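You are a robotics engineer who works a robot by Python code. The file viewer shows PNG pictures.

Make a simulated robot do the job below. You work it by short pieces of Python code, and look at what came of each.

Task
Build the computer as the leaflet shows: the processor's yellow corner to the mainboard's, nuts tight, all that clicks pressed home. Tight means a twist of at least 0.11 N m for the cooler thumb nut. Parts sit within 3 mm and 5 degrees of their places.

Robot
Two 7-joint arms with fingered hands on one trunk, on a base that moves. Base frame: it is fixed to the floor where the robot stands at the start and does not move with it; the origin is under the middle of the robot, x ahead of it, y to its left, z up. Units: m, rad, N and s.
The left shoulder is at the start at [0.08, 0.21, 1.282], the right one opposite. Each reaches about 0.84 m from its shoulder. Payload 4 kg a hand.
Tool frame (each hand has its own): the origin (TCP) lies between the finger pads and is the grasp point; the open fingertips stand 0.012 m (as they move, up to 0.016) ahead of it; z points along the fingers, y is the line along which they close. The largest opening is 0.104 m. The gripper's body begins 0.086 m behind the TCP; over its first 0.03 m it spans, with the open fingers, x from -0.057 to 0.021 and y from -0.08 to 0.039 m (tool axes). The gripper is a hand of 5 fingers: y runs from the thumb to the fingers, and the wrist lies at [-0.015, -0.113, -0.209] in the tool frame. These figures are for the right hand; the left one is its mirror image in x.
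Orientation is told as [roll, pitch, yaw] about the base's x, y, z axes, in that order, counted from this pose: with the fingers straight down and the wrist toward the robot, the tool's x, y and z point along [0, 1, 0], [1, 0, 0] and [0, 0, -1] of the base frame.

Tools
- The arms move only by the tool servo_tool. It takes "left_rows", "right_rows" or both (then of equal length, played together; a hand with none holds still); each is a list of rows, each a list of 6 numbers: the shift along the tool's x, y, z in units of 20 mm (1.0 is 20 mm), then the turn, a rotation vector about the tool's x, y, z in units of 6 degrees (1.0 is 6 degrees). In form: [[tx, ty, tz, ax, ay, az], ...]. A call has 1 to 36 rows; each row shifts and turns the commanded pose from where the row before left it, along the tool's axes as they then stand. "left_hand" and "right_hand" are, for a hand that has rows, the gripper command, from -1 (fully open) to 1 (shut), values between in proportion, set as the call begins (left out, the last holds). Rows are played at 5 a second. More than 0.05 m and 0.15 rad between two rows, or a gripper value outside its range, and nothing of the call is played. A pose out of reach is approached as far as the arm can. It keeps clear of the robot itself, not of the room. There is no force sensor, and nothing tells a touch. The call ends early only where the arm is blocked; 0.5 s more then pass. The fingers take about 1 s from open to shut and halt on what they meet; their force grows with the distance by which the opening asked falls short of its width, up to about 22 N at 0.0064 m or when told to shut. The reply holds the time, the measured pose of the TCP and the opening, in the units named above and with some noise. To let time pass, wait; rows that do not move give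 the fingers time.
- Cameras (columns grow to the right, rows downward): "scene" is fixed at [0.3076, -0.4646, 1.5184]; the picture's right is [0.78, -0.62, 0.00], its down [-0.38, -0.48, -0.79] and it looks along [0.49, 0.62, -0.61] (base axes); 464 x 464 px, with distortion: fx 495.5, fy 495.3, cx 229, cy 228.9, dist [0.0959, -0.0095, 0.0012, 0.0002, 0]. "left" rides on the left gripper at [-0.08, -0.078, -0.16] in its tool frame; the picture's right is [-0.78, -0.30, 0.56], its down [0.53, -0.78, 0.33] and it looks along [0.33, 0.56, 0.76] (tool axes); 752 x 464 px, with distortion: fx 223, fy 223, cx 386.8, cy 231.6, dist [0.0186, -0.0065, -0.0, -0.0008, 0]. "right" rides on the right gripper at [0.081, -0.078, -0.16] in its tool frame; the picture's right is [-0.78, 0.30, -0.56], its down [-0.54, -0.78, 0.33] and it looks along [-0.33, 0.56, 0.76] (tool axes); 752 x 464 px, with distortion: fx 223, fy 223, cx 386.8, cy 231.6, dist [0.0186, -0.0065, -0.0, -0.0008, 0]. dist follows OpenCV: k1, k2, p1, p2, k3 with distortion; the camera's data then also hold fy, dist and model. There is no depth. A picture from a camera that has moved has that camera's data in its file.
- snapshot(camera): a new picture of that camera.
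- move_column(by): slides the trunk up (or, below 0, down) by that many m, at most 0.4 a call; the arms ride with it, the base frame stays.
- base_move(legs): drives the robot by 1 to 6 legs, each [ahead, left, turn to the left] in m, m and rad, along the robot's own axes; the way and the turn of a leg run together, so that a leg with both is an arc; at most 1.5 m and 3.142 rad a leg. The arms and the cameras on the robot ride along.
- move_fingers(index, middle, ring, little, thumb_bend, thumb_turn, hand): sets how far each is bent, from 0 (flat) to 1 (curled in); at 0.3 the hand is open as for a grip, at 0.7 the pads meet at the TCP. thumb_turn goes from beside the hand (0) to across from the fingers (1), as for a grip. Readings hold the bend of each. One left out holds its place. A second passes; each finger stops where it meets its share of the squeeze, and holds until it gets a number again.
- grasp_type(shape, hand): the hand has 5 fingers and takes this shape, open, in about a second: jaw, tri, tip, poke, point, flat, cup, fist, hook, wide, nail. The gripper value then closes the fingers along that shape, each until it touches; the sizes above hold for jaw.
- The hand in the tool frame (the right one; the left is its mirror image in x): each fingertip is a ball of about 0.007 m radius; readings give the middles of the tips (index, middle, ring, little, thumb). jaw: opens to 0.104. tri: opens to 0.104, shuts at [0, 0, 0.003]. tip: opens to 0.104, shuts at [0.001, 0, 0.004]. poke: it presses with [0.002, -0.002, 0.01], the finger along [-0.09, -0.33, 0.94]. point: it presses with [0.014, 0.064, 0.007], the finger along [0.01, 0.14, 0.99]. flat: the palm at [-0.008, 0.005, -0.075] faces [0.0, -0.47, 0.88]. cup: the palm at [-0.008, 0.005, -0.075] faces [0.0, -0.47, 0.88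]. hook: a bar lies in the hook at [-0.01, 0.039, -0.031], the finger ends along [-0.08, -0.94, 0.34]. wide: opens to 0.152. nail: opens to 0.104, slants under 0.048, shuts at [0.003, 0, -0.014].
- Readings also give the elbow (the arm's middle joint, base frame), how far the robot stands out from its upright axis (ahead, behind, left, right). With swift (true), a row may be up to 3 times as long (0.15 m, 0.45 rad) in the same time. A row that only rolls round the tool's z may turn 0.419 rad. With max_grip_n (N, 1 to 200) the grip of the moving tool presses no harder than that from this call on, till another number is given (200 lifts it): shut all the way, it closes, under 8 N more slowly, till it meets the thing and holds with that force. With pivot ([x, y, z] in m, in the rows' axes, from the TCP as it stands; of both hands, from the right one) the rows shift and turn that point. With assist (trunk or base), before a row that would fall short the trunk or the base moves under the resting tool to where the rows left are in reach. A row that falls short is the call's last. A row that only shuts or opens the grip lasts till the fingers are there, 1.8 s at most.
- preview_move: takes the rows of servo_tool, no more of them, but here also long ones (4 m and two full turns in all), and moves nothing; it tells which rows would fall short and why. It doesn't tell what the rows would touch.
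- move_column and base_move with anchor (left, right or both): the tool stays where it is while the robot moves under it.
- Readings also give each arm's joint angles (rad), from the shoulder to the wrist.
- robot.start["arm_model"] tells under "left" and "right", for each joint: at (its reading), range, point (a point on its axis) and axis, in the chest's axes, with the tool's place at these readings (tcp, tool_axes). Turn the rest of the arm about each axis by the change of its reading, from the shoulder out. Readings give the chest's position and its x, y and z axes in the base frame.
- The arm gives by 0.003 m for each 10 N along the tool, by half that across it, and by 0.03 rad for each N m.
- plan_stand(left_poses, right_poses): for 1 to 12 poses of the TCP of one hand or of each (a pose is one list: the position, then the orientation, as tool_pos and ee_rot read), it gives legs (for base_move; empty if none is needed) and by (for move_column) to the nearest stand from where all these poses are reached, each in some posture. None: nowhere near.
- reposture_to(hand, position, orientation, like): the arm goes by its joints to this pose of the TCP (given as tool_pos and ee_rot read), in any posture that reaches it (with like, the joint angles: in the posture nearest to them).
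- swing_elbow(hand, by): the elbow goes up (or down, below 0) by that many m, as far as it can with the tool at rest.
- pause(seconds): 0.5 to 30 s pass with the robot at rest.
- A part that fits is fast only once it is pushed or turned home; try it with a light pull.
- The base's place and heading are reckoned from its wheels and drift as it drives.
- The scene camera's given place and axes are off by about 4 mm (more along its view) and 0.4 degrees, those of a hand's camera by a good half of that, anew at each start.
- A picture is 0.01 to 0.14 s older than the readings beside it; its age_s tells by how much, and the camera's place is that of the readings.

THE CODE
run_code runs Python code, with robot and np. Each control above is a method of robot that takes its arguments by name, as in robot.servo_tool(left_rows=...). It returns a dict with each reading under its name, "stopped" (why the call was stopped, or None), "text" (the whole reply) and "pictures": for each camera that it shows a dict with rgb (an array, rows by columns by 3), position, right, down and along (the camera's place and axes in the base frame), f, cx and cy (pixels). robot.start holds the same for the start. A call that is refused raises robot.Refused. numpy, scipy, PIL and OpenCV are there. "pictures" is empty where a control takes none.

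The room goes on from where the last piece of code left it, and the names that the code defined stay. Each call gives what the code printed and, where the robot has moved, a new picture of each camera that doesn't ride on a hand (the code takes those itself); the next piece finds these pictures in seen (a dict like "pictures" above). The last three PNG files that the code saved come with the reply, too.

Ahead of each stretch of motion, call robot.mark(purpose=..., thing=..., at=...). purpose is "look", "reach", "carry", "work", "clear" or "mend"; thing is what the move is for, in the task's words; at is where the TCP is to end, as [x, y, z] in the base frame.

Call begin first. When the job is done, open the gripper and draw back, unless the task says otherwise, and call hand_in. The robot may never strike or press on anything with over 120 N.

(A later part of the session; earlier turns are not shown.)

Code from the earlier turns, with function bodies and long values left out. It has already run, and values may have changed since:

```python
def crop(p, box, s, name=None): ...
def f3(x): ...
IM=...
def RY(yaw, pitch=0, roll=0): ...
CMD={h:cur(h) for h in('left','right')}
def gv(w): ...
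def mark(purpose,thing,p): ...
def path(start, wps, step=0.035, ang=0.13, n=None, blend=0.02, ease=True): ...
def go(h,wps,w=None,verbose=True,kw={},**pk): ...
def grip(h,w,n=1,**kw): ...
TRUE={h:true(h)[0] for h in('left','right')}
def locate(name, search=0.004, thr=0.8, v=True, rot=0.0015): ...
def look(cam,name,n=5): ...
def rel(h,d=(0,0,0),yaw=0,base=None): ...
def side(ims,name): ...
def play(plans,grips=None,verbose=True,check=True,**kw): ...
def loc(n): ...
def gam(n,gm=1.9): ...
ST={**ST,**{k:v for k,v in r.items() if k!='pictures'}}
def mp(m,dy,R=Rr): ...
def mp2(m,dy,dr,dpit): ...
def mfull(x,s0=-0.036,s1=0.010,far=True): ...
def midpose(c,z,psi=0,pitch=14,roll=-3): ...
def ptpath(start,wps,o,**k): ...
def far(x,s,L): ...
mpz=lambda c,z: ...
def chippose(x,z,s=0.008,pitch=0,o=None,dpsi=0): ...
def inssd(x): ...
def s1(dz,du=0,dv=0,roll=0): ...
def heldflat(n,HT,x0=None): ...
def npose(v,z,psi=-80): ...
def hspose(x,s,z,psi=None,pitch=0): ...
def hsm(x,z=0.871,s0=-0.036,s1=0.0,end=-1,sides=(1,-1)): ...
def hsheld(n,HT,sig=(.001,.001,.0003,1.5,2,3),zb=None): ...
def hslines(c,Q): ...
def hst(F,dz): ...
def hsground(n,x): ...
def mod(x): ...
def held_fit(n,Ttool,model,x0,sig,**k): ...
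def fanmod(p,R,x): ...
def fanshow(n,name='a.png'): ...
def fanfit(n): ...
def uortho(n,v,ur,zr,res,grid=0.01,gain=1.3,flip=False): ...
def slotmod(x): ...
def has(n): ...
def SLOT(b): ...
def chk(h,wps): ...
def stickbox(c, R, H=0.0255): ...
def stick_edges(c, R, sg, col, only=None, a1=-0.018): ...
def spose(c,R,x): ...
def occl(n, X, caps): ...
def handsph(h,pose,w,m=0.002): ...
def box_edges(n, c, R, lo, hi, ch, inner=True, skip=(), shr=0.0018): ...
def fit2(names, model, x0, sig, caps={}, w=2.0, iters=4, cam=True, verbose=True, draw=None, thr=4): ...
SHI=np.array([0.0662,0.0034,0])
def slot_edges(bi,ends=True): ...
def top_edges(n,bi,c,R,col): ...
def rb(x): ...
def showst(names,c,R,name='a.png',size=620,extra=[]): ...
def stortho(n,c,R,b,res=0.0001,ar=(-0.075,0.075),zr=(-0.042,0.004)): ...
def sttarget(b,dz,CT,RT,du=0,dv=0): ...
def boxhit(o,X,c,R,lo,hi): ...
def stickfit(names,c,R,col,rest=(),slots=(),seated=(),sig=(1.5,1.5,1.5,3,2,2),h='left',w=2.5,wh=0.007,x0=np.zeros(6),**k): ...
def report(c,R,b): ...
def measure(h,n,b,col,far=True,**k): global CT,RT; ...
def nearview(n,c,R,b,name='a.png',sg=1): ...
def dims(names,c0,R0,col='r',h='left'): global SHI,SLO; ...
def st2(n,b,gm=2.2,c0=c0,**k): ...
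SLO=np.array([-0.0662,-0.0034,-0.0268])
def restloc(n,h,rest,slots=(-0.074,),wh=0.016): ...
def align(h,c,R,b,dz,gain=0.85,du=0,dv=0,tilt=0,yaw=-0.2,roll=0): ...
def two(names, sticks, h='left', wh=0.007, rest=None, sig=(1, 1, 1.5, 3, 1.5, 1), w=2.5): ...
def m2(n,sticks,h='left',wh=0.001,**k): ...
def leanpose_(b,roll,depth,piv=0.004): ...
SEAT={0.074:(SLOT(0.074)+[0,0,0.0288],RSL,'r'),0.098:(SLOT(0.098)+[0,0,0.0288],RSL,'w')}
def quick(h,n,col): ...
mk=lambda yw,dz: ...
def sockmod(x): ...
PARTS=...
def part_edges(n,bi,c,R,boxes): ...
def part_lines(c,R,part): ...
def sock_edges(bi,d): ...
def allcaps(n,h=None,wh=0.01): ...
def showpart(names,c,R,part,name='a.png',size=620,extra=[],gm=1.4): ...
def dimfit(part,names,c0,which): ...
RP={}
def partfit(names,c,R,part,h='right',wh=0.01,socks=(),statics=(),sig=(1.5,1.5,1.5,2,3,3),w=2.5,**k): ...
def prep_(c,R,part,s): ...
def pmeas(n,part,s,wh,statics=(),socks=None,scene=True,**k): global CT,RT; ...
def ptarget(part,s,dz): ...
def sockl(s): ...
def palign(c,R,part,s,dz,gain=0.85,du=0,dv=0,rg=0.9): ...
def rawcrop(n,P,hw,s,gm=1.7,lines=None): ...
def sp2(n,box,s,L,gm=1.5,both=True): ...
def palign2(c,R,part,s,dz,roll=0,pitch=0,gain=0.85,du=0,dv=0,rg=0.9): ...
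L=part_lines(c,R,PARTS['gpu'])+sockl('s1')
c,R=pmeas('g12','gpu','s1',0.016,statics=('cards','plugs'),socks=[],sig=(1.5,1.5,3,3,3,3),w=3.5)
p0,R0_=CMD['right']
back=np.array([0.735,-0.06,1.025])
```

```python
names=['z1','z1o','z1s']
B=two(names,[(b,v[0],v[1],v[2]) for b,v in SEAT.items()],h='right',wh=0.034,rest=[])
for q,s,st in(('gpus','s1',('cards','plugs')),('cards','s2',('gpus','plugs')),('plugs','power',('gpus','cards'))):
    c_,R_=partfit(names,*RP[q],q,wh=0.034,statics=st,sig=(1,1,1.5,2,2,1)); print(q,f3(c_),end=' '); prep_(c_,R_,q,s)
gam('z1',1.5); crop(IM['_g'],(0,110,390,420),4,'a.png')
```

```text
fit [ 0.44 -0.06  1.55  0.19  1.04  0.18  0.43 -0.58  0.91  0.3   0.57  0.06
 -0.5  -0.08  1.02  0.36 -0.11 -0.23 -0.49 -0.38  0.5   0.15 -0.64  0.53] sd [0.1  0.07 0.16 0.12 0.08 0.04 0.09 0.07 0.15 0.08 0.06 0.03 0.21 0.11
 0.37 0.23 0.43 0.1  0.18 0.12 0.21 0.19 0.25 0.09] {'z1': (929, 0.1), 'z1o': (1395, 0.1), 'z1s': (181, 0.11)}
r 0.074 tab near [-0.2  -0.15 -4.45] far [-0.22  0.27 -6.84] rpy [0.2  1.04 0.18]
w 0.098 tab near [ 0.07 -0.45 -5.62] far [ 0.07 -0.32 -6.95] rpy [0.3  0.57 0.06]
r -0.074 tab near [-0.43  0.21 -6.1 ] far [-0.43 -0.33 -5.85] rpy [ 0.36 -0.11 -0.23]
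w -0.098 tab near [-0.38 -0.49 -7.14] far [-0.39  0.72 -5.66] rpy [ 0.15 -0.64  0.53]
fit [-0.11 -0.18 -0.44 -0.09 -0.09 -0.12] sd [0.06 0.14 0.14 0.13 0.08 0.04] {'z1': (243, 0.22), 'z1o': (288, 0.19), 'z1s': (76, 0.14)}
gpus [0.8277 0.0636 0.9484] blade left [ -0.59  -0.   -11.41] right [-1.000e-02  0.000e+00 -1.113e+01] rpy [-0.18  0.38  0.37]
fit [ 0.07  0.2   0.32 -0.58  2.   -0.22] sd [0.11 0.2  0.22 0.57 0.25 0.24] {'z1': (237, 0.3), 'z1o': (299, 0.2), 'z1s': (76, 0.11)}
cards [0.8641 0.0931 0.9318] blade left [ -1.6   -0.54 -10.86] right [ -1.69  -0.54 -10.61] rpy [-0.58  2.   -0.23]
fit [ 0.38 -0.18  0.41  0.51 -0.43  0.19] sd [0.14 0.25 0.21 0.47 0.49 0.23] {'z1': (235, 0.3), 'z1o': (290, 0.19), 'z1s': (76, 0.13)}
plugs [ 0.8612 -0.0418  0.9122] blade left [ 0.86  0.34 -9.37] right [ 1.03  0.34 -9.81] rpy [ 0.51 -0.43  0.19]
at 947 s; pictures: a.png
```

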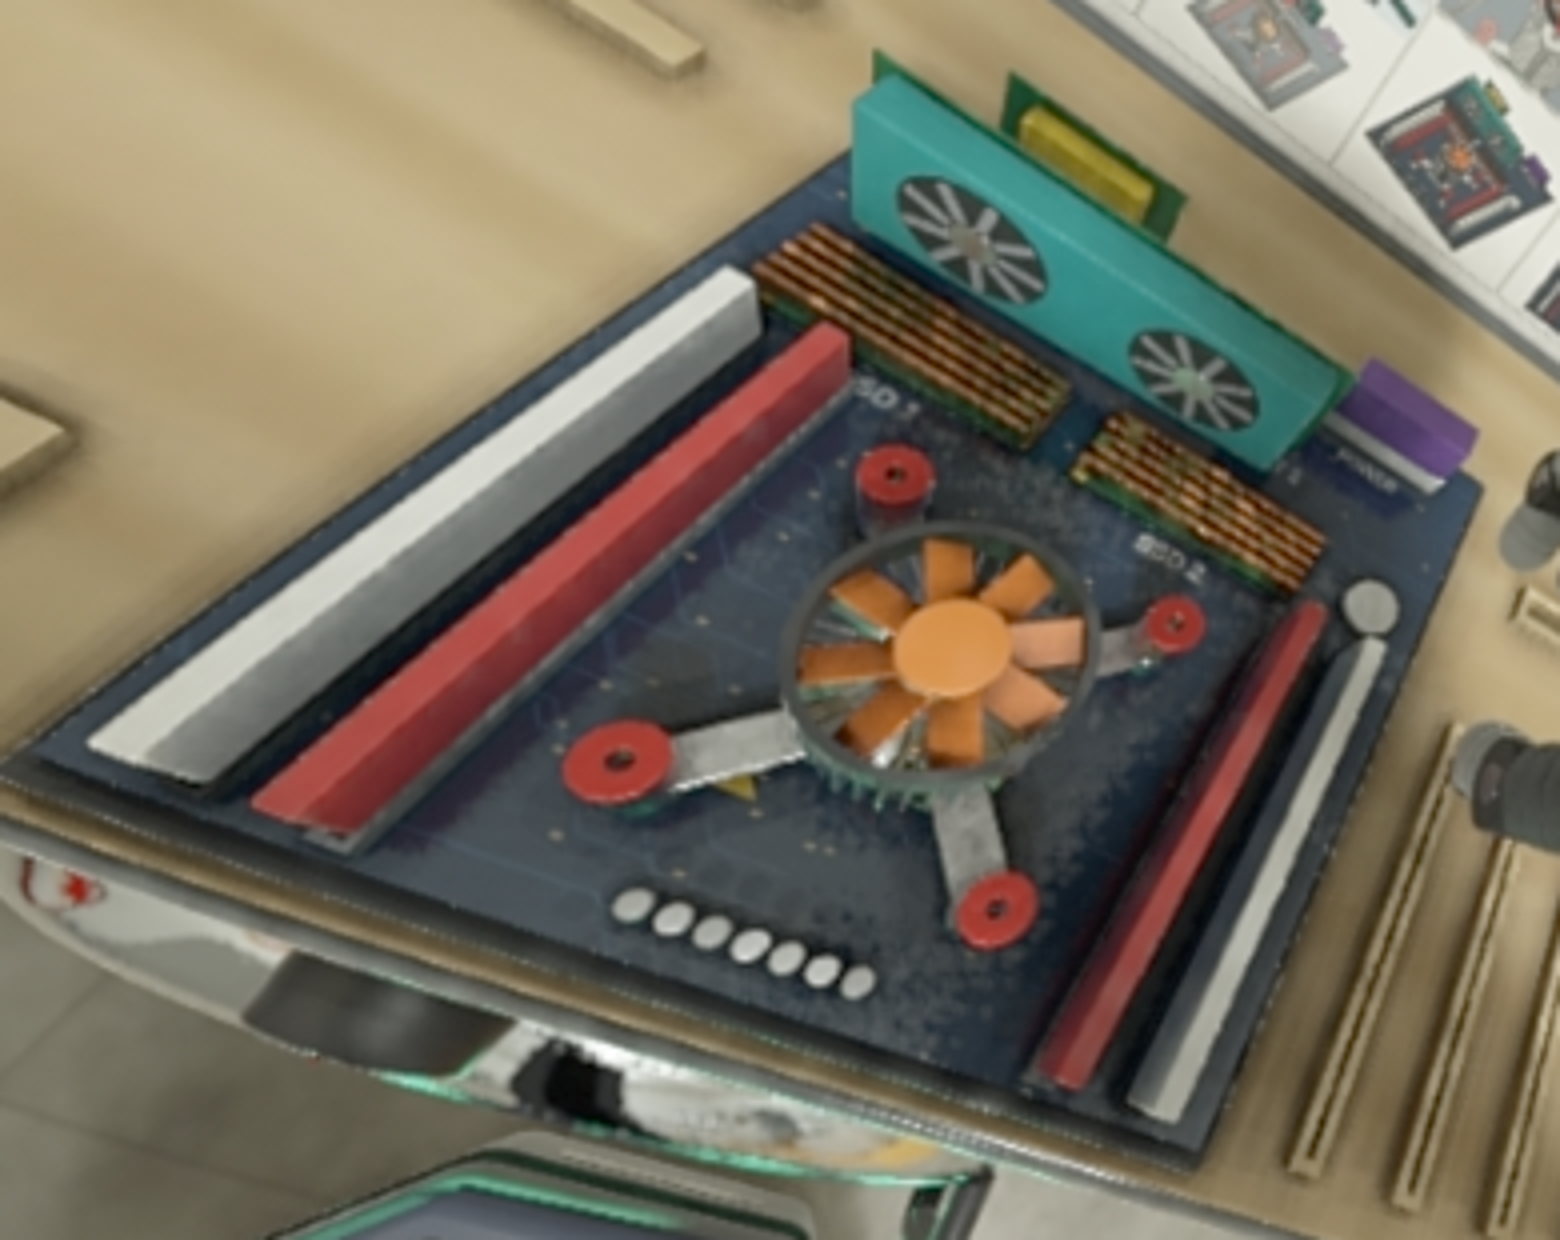

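```python
pr=np.array([0.74,-0.37,1.03]); pl=np.array([0.715,0.285,1.02])
mark('clear','computer',pr)
PR=path(CMD['right'],[(pr,RY(-8,-3))],n=11)
PL=path(CMD['left'],[(pl,CMD['left'][1])],n=11)
play({'right':PR,'left':PL},{'right':gv(0.08),'left':gv(0.08)})
look('right','z2'); loc('z2'); look('left','z2o'); locate('z2o',v=True); look('scene','z2s')
B=two(['z1','z2o','z2s'],[(b,v[0],v[1],v[2]) for b,v in SEAT.items()],h='right',wh=0.034,rest=[])
print(SLOT(0.074))
gam('z2',1.3); crop(IM['_g'],(0,0,752,464),2,'a.png')
gam('z2o',1.3); crop(IM['_g'],(0,0,752,464),2,'b.png')
crop(IM['z2s'],(100,150,340,370),5,'c.png')
```

```text
right pos [ 0.741  -0.3717  1.0287] rpy [ 0.35 -3.11 -7.69] w 0.0795 cmd-meas [-1.   1.7  1.3] [-0.34  0.16 -0.33] t 950.2
left pos [0.7164 0.2838 1.021 ] rpy [-11.31 -12.51 -31.12] w 0.0795 cmd-meas [-1.4  1.2 -1. ] [ 0.15 -0.28 -0.3 ] t 950.2
few marks ['power', 'd11']
z2o  ssd2(0.84 1.7 -1.8) caps(0.95 0.3 -1.6) lf01(0.93 1.3 -0.3) lf02(0.95 1.5 -0.7) lf11(0.96 1.3 -0.5) lf12(0.92 1.4 -0.9) lf13(0.94 1.6 -1.1) lf20(0.96 1.2 -0.3) lf21(0.96 1.4 -0.4) lf22(0.94 1.7 -0.8) lf23(0.96 1.6 -0.3) d7(0.90 0.6 -1.4) d8(0.85 0.7 -1.8) d9(0.89 1.9 -3.2) d10(0.88 2.4 -2.5) d11(0.81 2.1 -0.8) compL2b(0.97 0.1 -0.9) a46(0.85 1.8 -0.5) a47(0.92 1.7 -1.6) bar1(0.86 1.4 -1.5) bar2(0.94 1.2 -1.2)
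z2o 21 dp [ 0.1  0.8 -0.9  0.6  0.8 -1.3] rms 0.1795
fit [-0.36  0.42  0.19  0.14 -0.05 -0.22 -0.46 -0.32  0.13  0.76  0.04 -0.17
 -0.52 -0.09  0.28  0.25 -0.04 -0.27 -0.38 -0.35  0.09  0.25  0.17  0.34] sd [0.11 0.06 0.14 0.13 0.11 0.05 0.09 0.07 0.14 0.11 0.09 0.04 0.14 0.09
 0.15 0.22 0.12 0.07 0.12 0.1  0.15 0.19 0.11 0.07] {'z1': (940, 0.1), 'z2o': (543, 0.11), 'z2s': (334, 0.1)}
r 0.074 tab near [-0.33  0.76 -7.07] far [-0.33  0.25 -6.96] rpy [ 0.14 -0.05 -0.22]
w 0.098 tab near [-0.48  0.36 -7.02] far [-0.48 -0.04 -7.11] rpy [ 0.76  0.04 -0.17]
r -0.074 tab near [-0.5   0.18 -6.77] far [-0.5  -0.45 -6.68] rpy [ 0.25 -0.04 -0.27]
w -0.098 tab near [-0.8  -0.19 -6.61] far [-0.8   0.6  -7.01] rpy [0.25 0.17 0.34]
[0.70405554 0.10854614 0.8835    ]
at 950 s; pictures: scene, a.png, b.png, c.png
```

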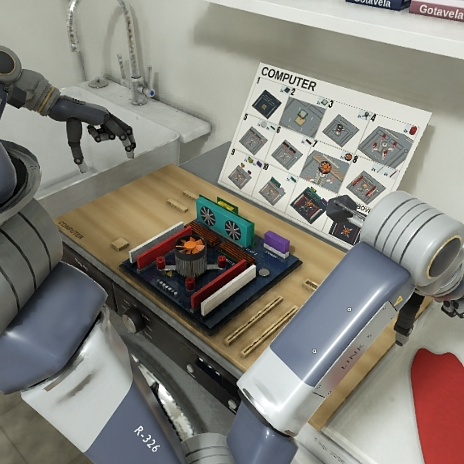

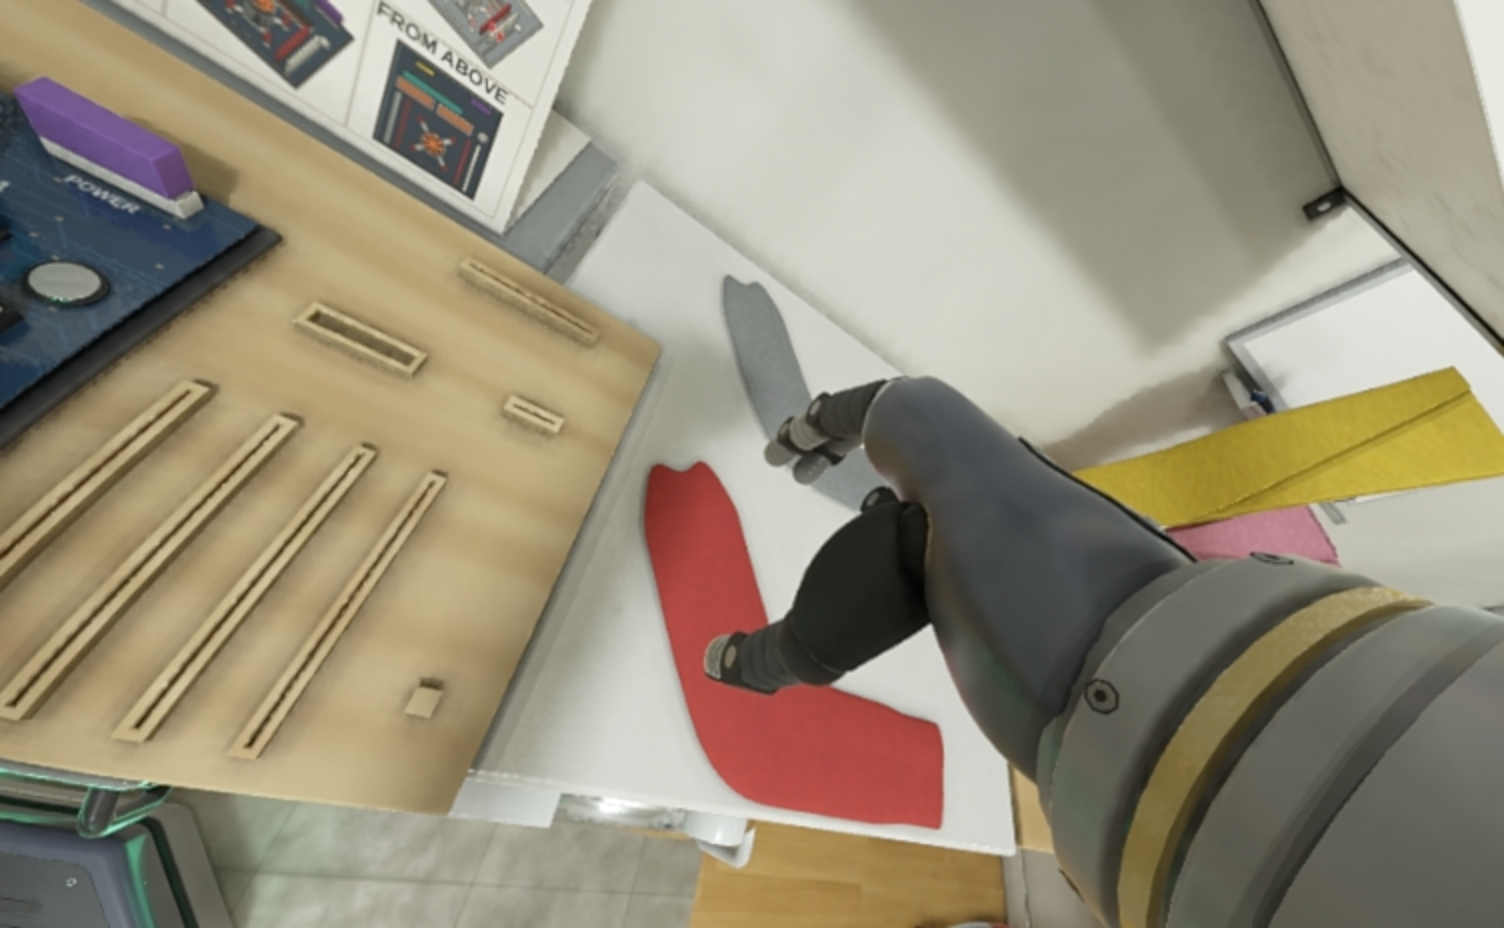

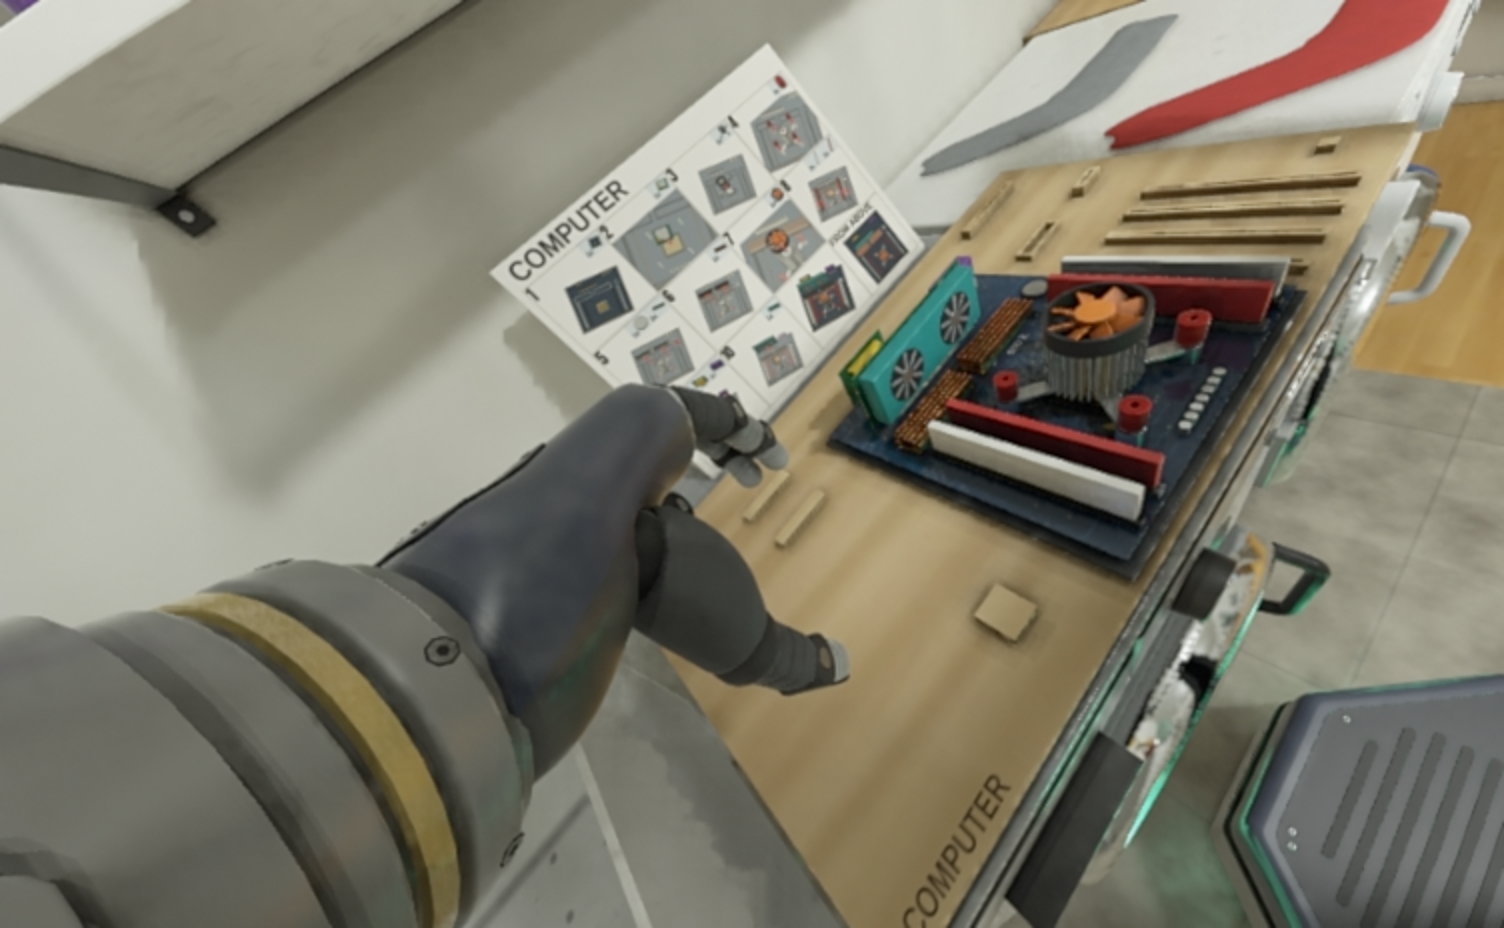

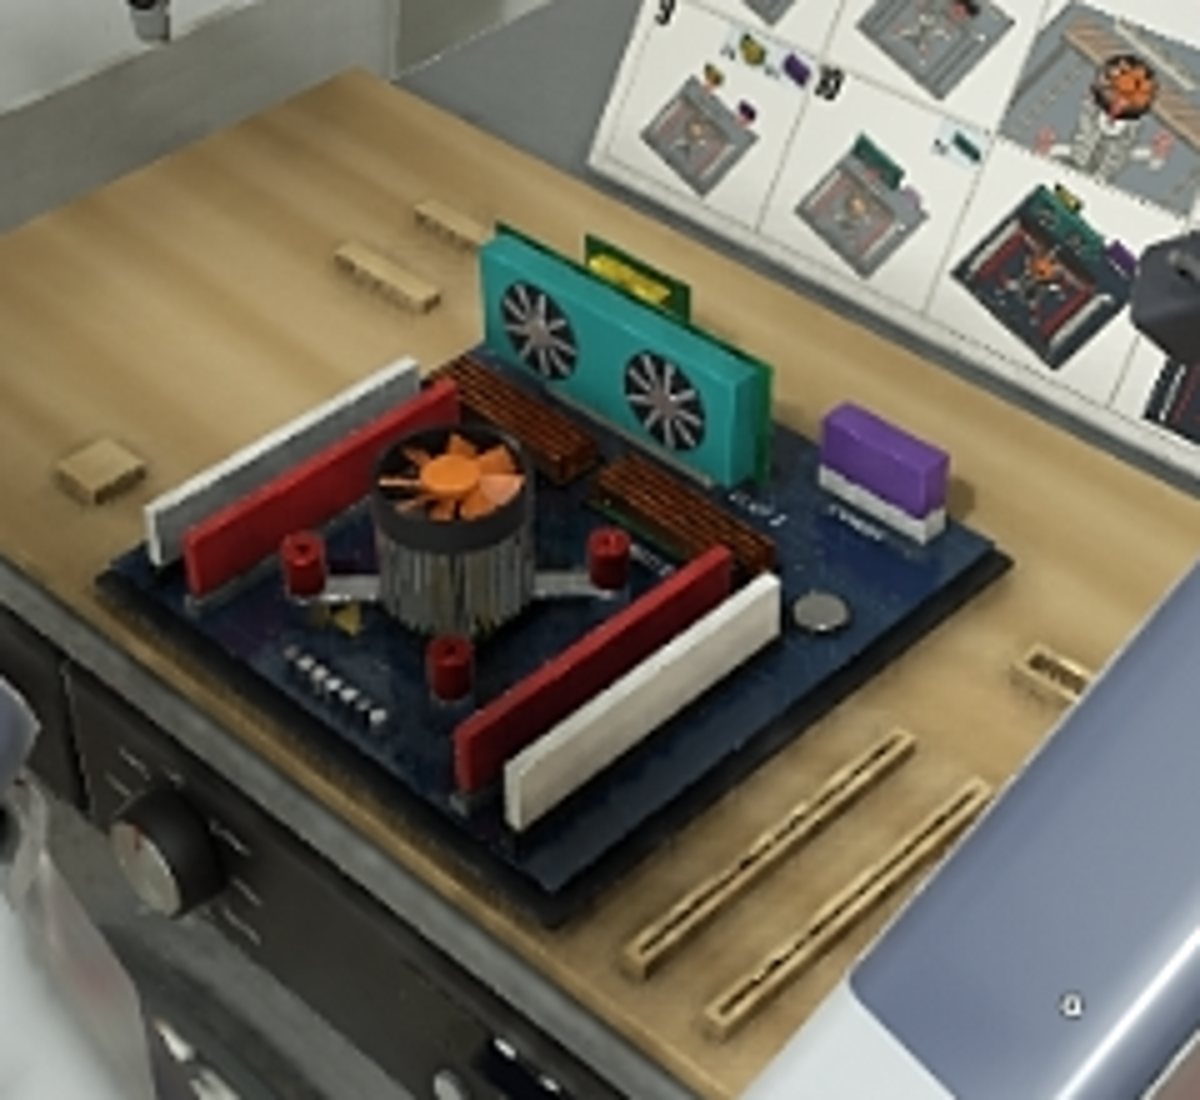

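```python
rows=[]
for n,p in IM.items():
    if n.startswith('_') or 'cmd' not in p or 'tcp' not in p or p['cam']=='scene': continue
    h=p['cam']
    try: lag=(p['tcp'][h][0]-p['cmd'][h][0])*1e3
    except Exception: continue
    if lag[2]>3.2 or lag[2]<-2.0: rows.append((p['seq'],n,h,np.round(p['tcp'][h][0],4),np.round(lag,1)))
for r in sorted(rows,key=lambda r:r[0])[-70:]: print(*r)
names=['z1','z1o','z2o','z2s']
for q,s,st in(('gpus','s1',('cards','plugs')),('cards','s2',('gpus','plugs')),('plugs','power',('gpus','cards'))):
    c_,R_=partfit(names,*RP[q],q,wh=0.034,statics=st,sig=(1,1,1.5,2,2,1)); print(q,f3(c_),end=' '); prep_(c_,R_,q,s)
print(SLO,SHI)
gam('z2o',1.5); crop(IM['_g'],(405,115,665,300),7,'a.png')
```

```text
285 s2e right [0.7949 0.0039 0.8918] [ 1.9 -0.1  6.6]
304 c11 right [ 0.7899 -0.0664  0.8731] [-1.4  0.4  7.1]
355 g5_ left [0.7962 0.1105 0.8768] [ 1.1 -0.3  4.7]
361 g11_ left [0.7976 0.0971 0.8738] [0.6 0.4 9.5]
371 h8 left [0.7933 0.003  0.9033] [-1.7 -2.   9.8]
374 i0 left [0.9111 0.2982 0.8895] [-0.7  0.8 -2.4]
379 i5 left [0.7944 0.0975 0.9045] [-1. -1. 11.]
391 j7 left [0.7039 0.0344 0.9443] [1.3 0.3 5.5]
394 k1 left [ 0.7046 -0.1243  0.8978] [ 1.9 -1.8  4.3]
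398 k3r right [ 0.6985 -0.335   0.9964] [-1.5  0.  -3.6]
401 k4r right [ 0.6985 -0.3349  0.9964] [-1.5  0.1 -3.6]
404 k5o right [ 0.6985 -0.3348  0.9964] [-1.5  0.2 -3.6]
407 k6o right [ 0.6985 -0.3348  0.9964] [-1.5  0.2 -3.6]
410 k7o right [ 0.6984 -0.3346  0.9966] [-1.6  0.4 -3.4]
411 k8 left [0.7027 0.1078 0.9137] [1.3 0.4 3.4]
413 k8o right [ 0.6983 -0.3344  0.9966] [-1.7  0.6 -3.4]
415 k8o2 right [ 0.6983 -0.3344  0.9966] [-1.7  0.6 -3.4]
418 k9o right [ 0.6986 -0.3339  0.9975] [-1.4  1.1 -2.5]
419 k10 left [0.7035 0.1073 0.9134] [ 2.1 -0.6  6.1]
421 k10o right [ 0.6971 -0.3337  0.9967] [-2.9  1.3 -3.3]
422 k11 left [0.7031 0.1076 0.9117] [ 1.2 -0.2  8.4]
424 k11o right [ 0.6967 -0.3336  0.9969] [-3.3  1.4 -3.1]
425 k12 left [0.7025 0.1082 0.9093] [0.6 0.4 9.9]
427 k12o right [ 0.6966 -0.3337  0.9968] [-3.4  1.3 -3.2]
428 k13 left [0.7035 0.1081 0.9074] [ 0.   0.2 11.6]
430 k13o right [ 0.6972 -0.3351  0.9975] [-2.8 -0.1 -2.5]
431 k14 left [0.7036 0.108  0.9071] [ 0.1  0.2 13.3]
433 k14o right [ 0.6971 -0.3349  0.9973] [-2.9  0.1 -2.7]
437 k15o right [ 0.6983 -0.3353  0.9979] [-1.7 -0.3 -2.1]
442 m2o right [ 0.6983 -0.3347  0.997 ] [-1.7  0.3 -3. ]
445 m3o right [ 0.6983 -0.3344  0.9972] [-1.7  0.6 -2.8]
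448 m4o right [ 0.6983 -0.3343  0.9971] [-1.7  0.7 -2.9]
451 m5o right [ 0.6983 -0.3344  0.9972] [-1.7  0.6 -2.8]
454 m5bo right [ 0.6983 -0.3344  0.9972] [-1.7  0.6 -2.8]
457 m6o right [ 0.6979 -0.3344  0.9972] [-2.1  0.6 -2.8]
458 m7 left [0.7049 0.1314 0.9143] [ 1.4 -0.1  8.9]
460 m7o right [ 0.6976 -0.3346  0.9972] [-2.4  0.4 -2.8]
461 m8 left [0.7047 0.1316 0.9139] [-0.   0.5 17.6]
463 m8o right [ 0.6957 -0.334   0.9976] [-4.3  1.  -2.4]
466 m9o right [ 0.698  -0.3344  0.9969] [-2.   0.6 -3.1]
469 m10o right [ 0.6978 -0.3343  0.9965] [-2.2  0.7 -3.5]
470 m11 left [0.7099 0.1307 0.9185] [ 0.6 -1.5  7.5]
472 m11o right [ 0.6977 -0.3347  0.9968] [-2.3  0.3 -3.2]
475 m12o right [ 0.6981 -0.3346  0.9968] [-1.9  0.4 -3.2]
478 m13o right [ 0.6978 -0.3347  0.9969] [-2.2  0.3 -3.1]
479 m14 left [0.7004 0.1308 0.9245] [ 1.4 -1.7  8.5]
481 m14o right [ 0.6974 -0.3354  0.9965] [-2.6 -0.4 -3.5]
482 m15 left [0.7013 0.1319 0.9225] [ 1.3 -1.7 13. ]
484 m15o right [ 0.6969 -0.3356  0.9967] [-3.1 -0.6 -3.3]
485 m16 left [0.7015 0.1314 0.9209] [ 1.2 -2.7 13.9]
487 m16o right [ 0.6969 -0.3358  0.9973] [-3.1 -0.8 -2.7]
490 m17o right [ 0.6982 -0.3352  0.9971] [-1.8 -0.2 -2.9]
491 m18 left [0.7003 0.1089 0.9225] [ 0.3 -0.5  7. ]
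493 m18o right [ 0.6974 -0.3348  0.9958] [-2.6  0.2 -4.2]
494 m19 left [0.7006 0.1099 0.9231] [ 0.6 -1.3  6.6]
496 m19o right [ 0.6976 -0.335   0.996 ] [-2.4  0.  -4. ]
497 n0 right [ 0.6988 -0.3346  0.9964] [-1.2  0.4 -3.6]
526 n10 right [ 0.7038 -0.0399  0.9112] [-0.8 -1.1  7.8]
529 n11 right [ 0.7042 -0.0392  0.9067] [-0.9 -0.7 12.3]
550 o6 right [ 0.7031 -0.064   0.9151] [-1.4 -0.   7.4]
556 o8 right [ 0.7026 -0.0628  0.9236] [ 0.1 -0.2  7.6]
559 o9 right [ 0.7055 -0.063   0.9214] [ 1.5  0.6 13.4]
562 p0 right [ 0.837  -0.159   0.9113] [-1.2  0.  -2.4]
575 p5 right [ 0.8606 -0.0421  0.9101] [ 1.4 -0.1  7.8]
578 p6 right [ 0.8599 -0.0425  0.9041] [ 0.7 -0.4 12.8]
581 p7 right [ 0.8599 -0.0424  0.9038] [ 0.6 -0.4 15.5]
605 q7 right [0.8593 0.0947 0.9231] [-1.7 -0.4  4.6]
608 q8 right [0.8607 0.0946 0.9235] [-0.2 -0.5  9.5]
638 g8 right [0.8199 0.0632 0.9404] [-1.6 -1.9  5.8]
641 g9 right [0.8213 0.0639 0.9387] [-0.2 -1.3 10.6]
fit [-0.13 -0.26 -0.55 -0.05 -0.15 -0.11] sd [0.06 0.12 0.12 0.11 0.07 0.04] {'z1': (241, 0.21), 'z1o': (284, 0.18), 'z2o': (121, 0.29), 'z2s': (154, 0.19)}
gpus [0.8277 0.0635 0.9483] blade left [ -0.55  -0.03 -11.49] right [  0.06  -0.03 -11.28] rpy [-0.14  0.32  0.39]
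fit [ 0.12  0.11  0.2  -0.04  2.05 -0.01] sd [0.1  0.18 0.17 0.48 0.25 0.23] {'z1': (235, 0.3), 'z1o': (298, 0.2), 'z2o': (121, 0.3), 'z2s': (154, 0.21)}
cards [0.8641 0.093  0.9317] blade left [ -1.64  -0.12 -10.85] right [ -1.65  -0.12 -10.84] rpy [-0.04  2.05 -0.01]
fit [ 0.4  -0.22  0.47  0.63 -0.36  0.23] sd [0.15 0.24 0.2  0.46 0.5  0.23] {'z1': (237, 0.29), 'z1o': (288, 0.18), 'z2o': (121, 0.3), 'z2s': (154, 0.21)}
plugs [ 0.8612 -0.0418  0.9123] blade left [ 0.82  0.37 -9.25] right [ 1.02  0.38 -9.8 ] rpy [ 0.63 -0.36  0.23]
[-0.0662 -0.0034 -0.0268] [0.0662 0.0034 0.    ]
at 950 s; pictures: a.png
```

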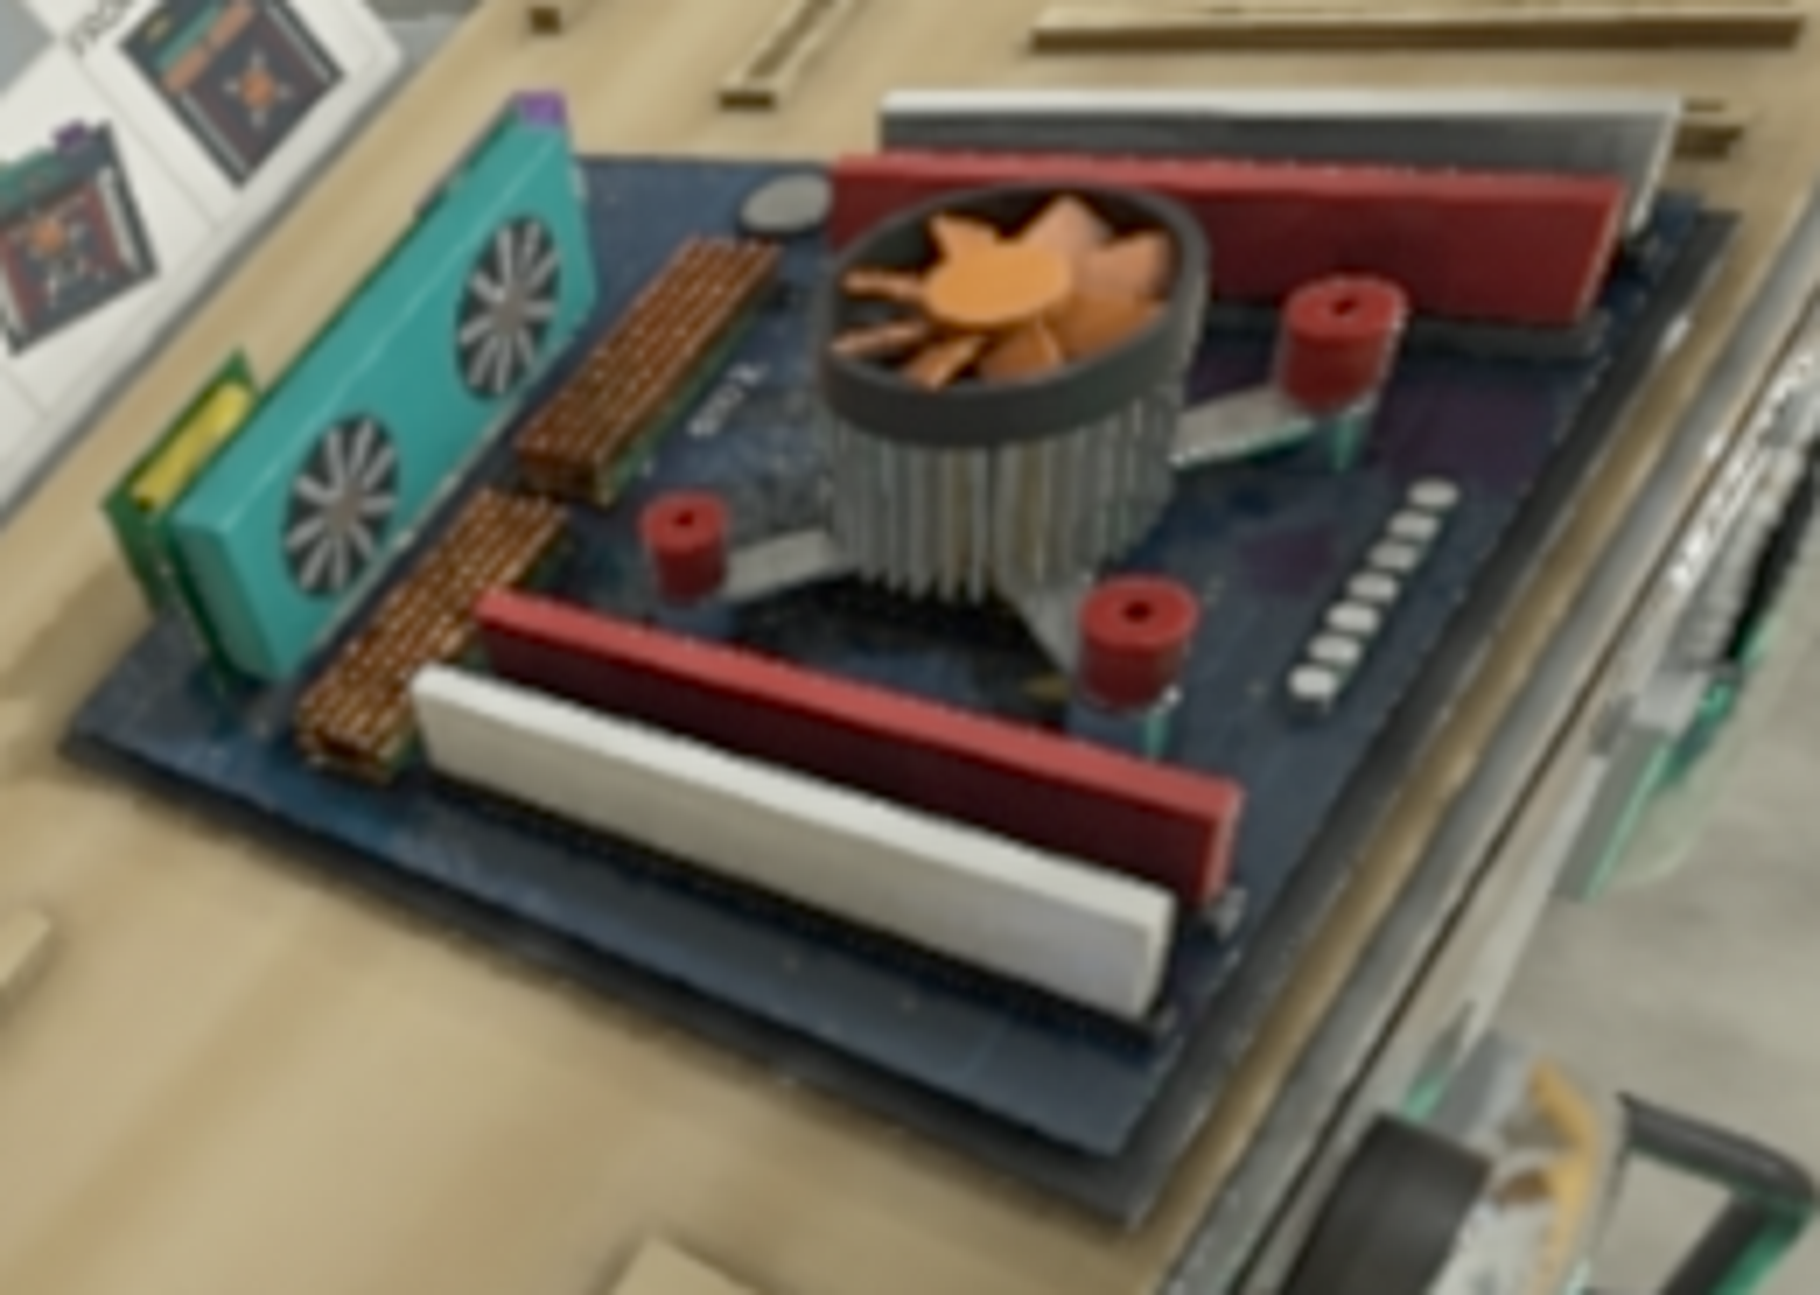

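Request:
hand_in()

```text
Handed in.
```

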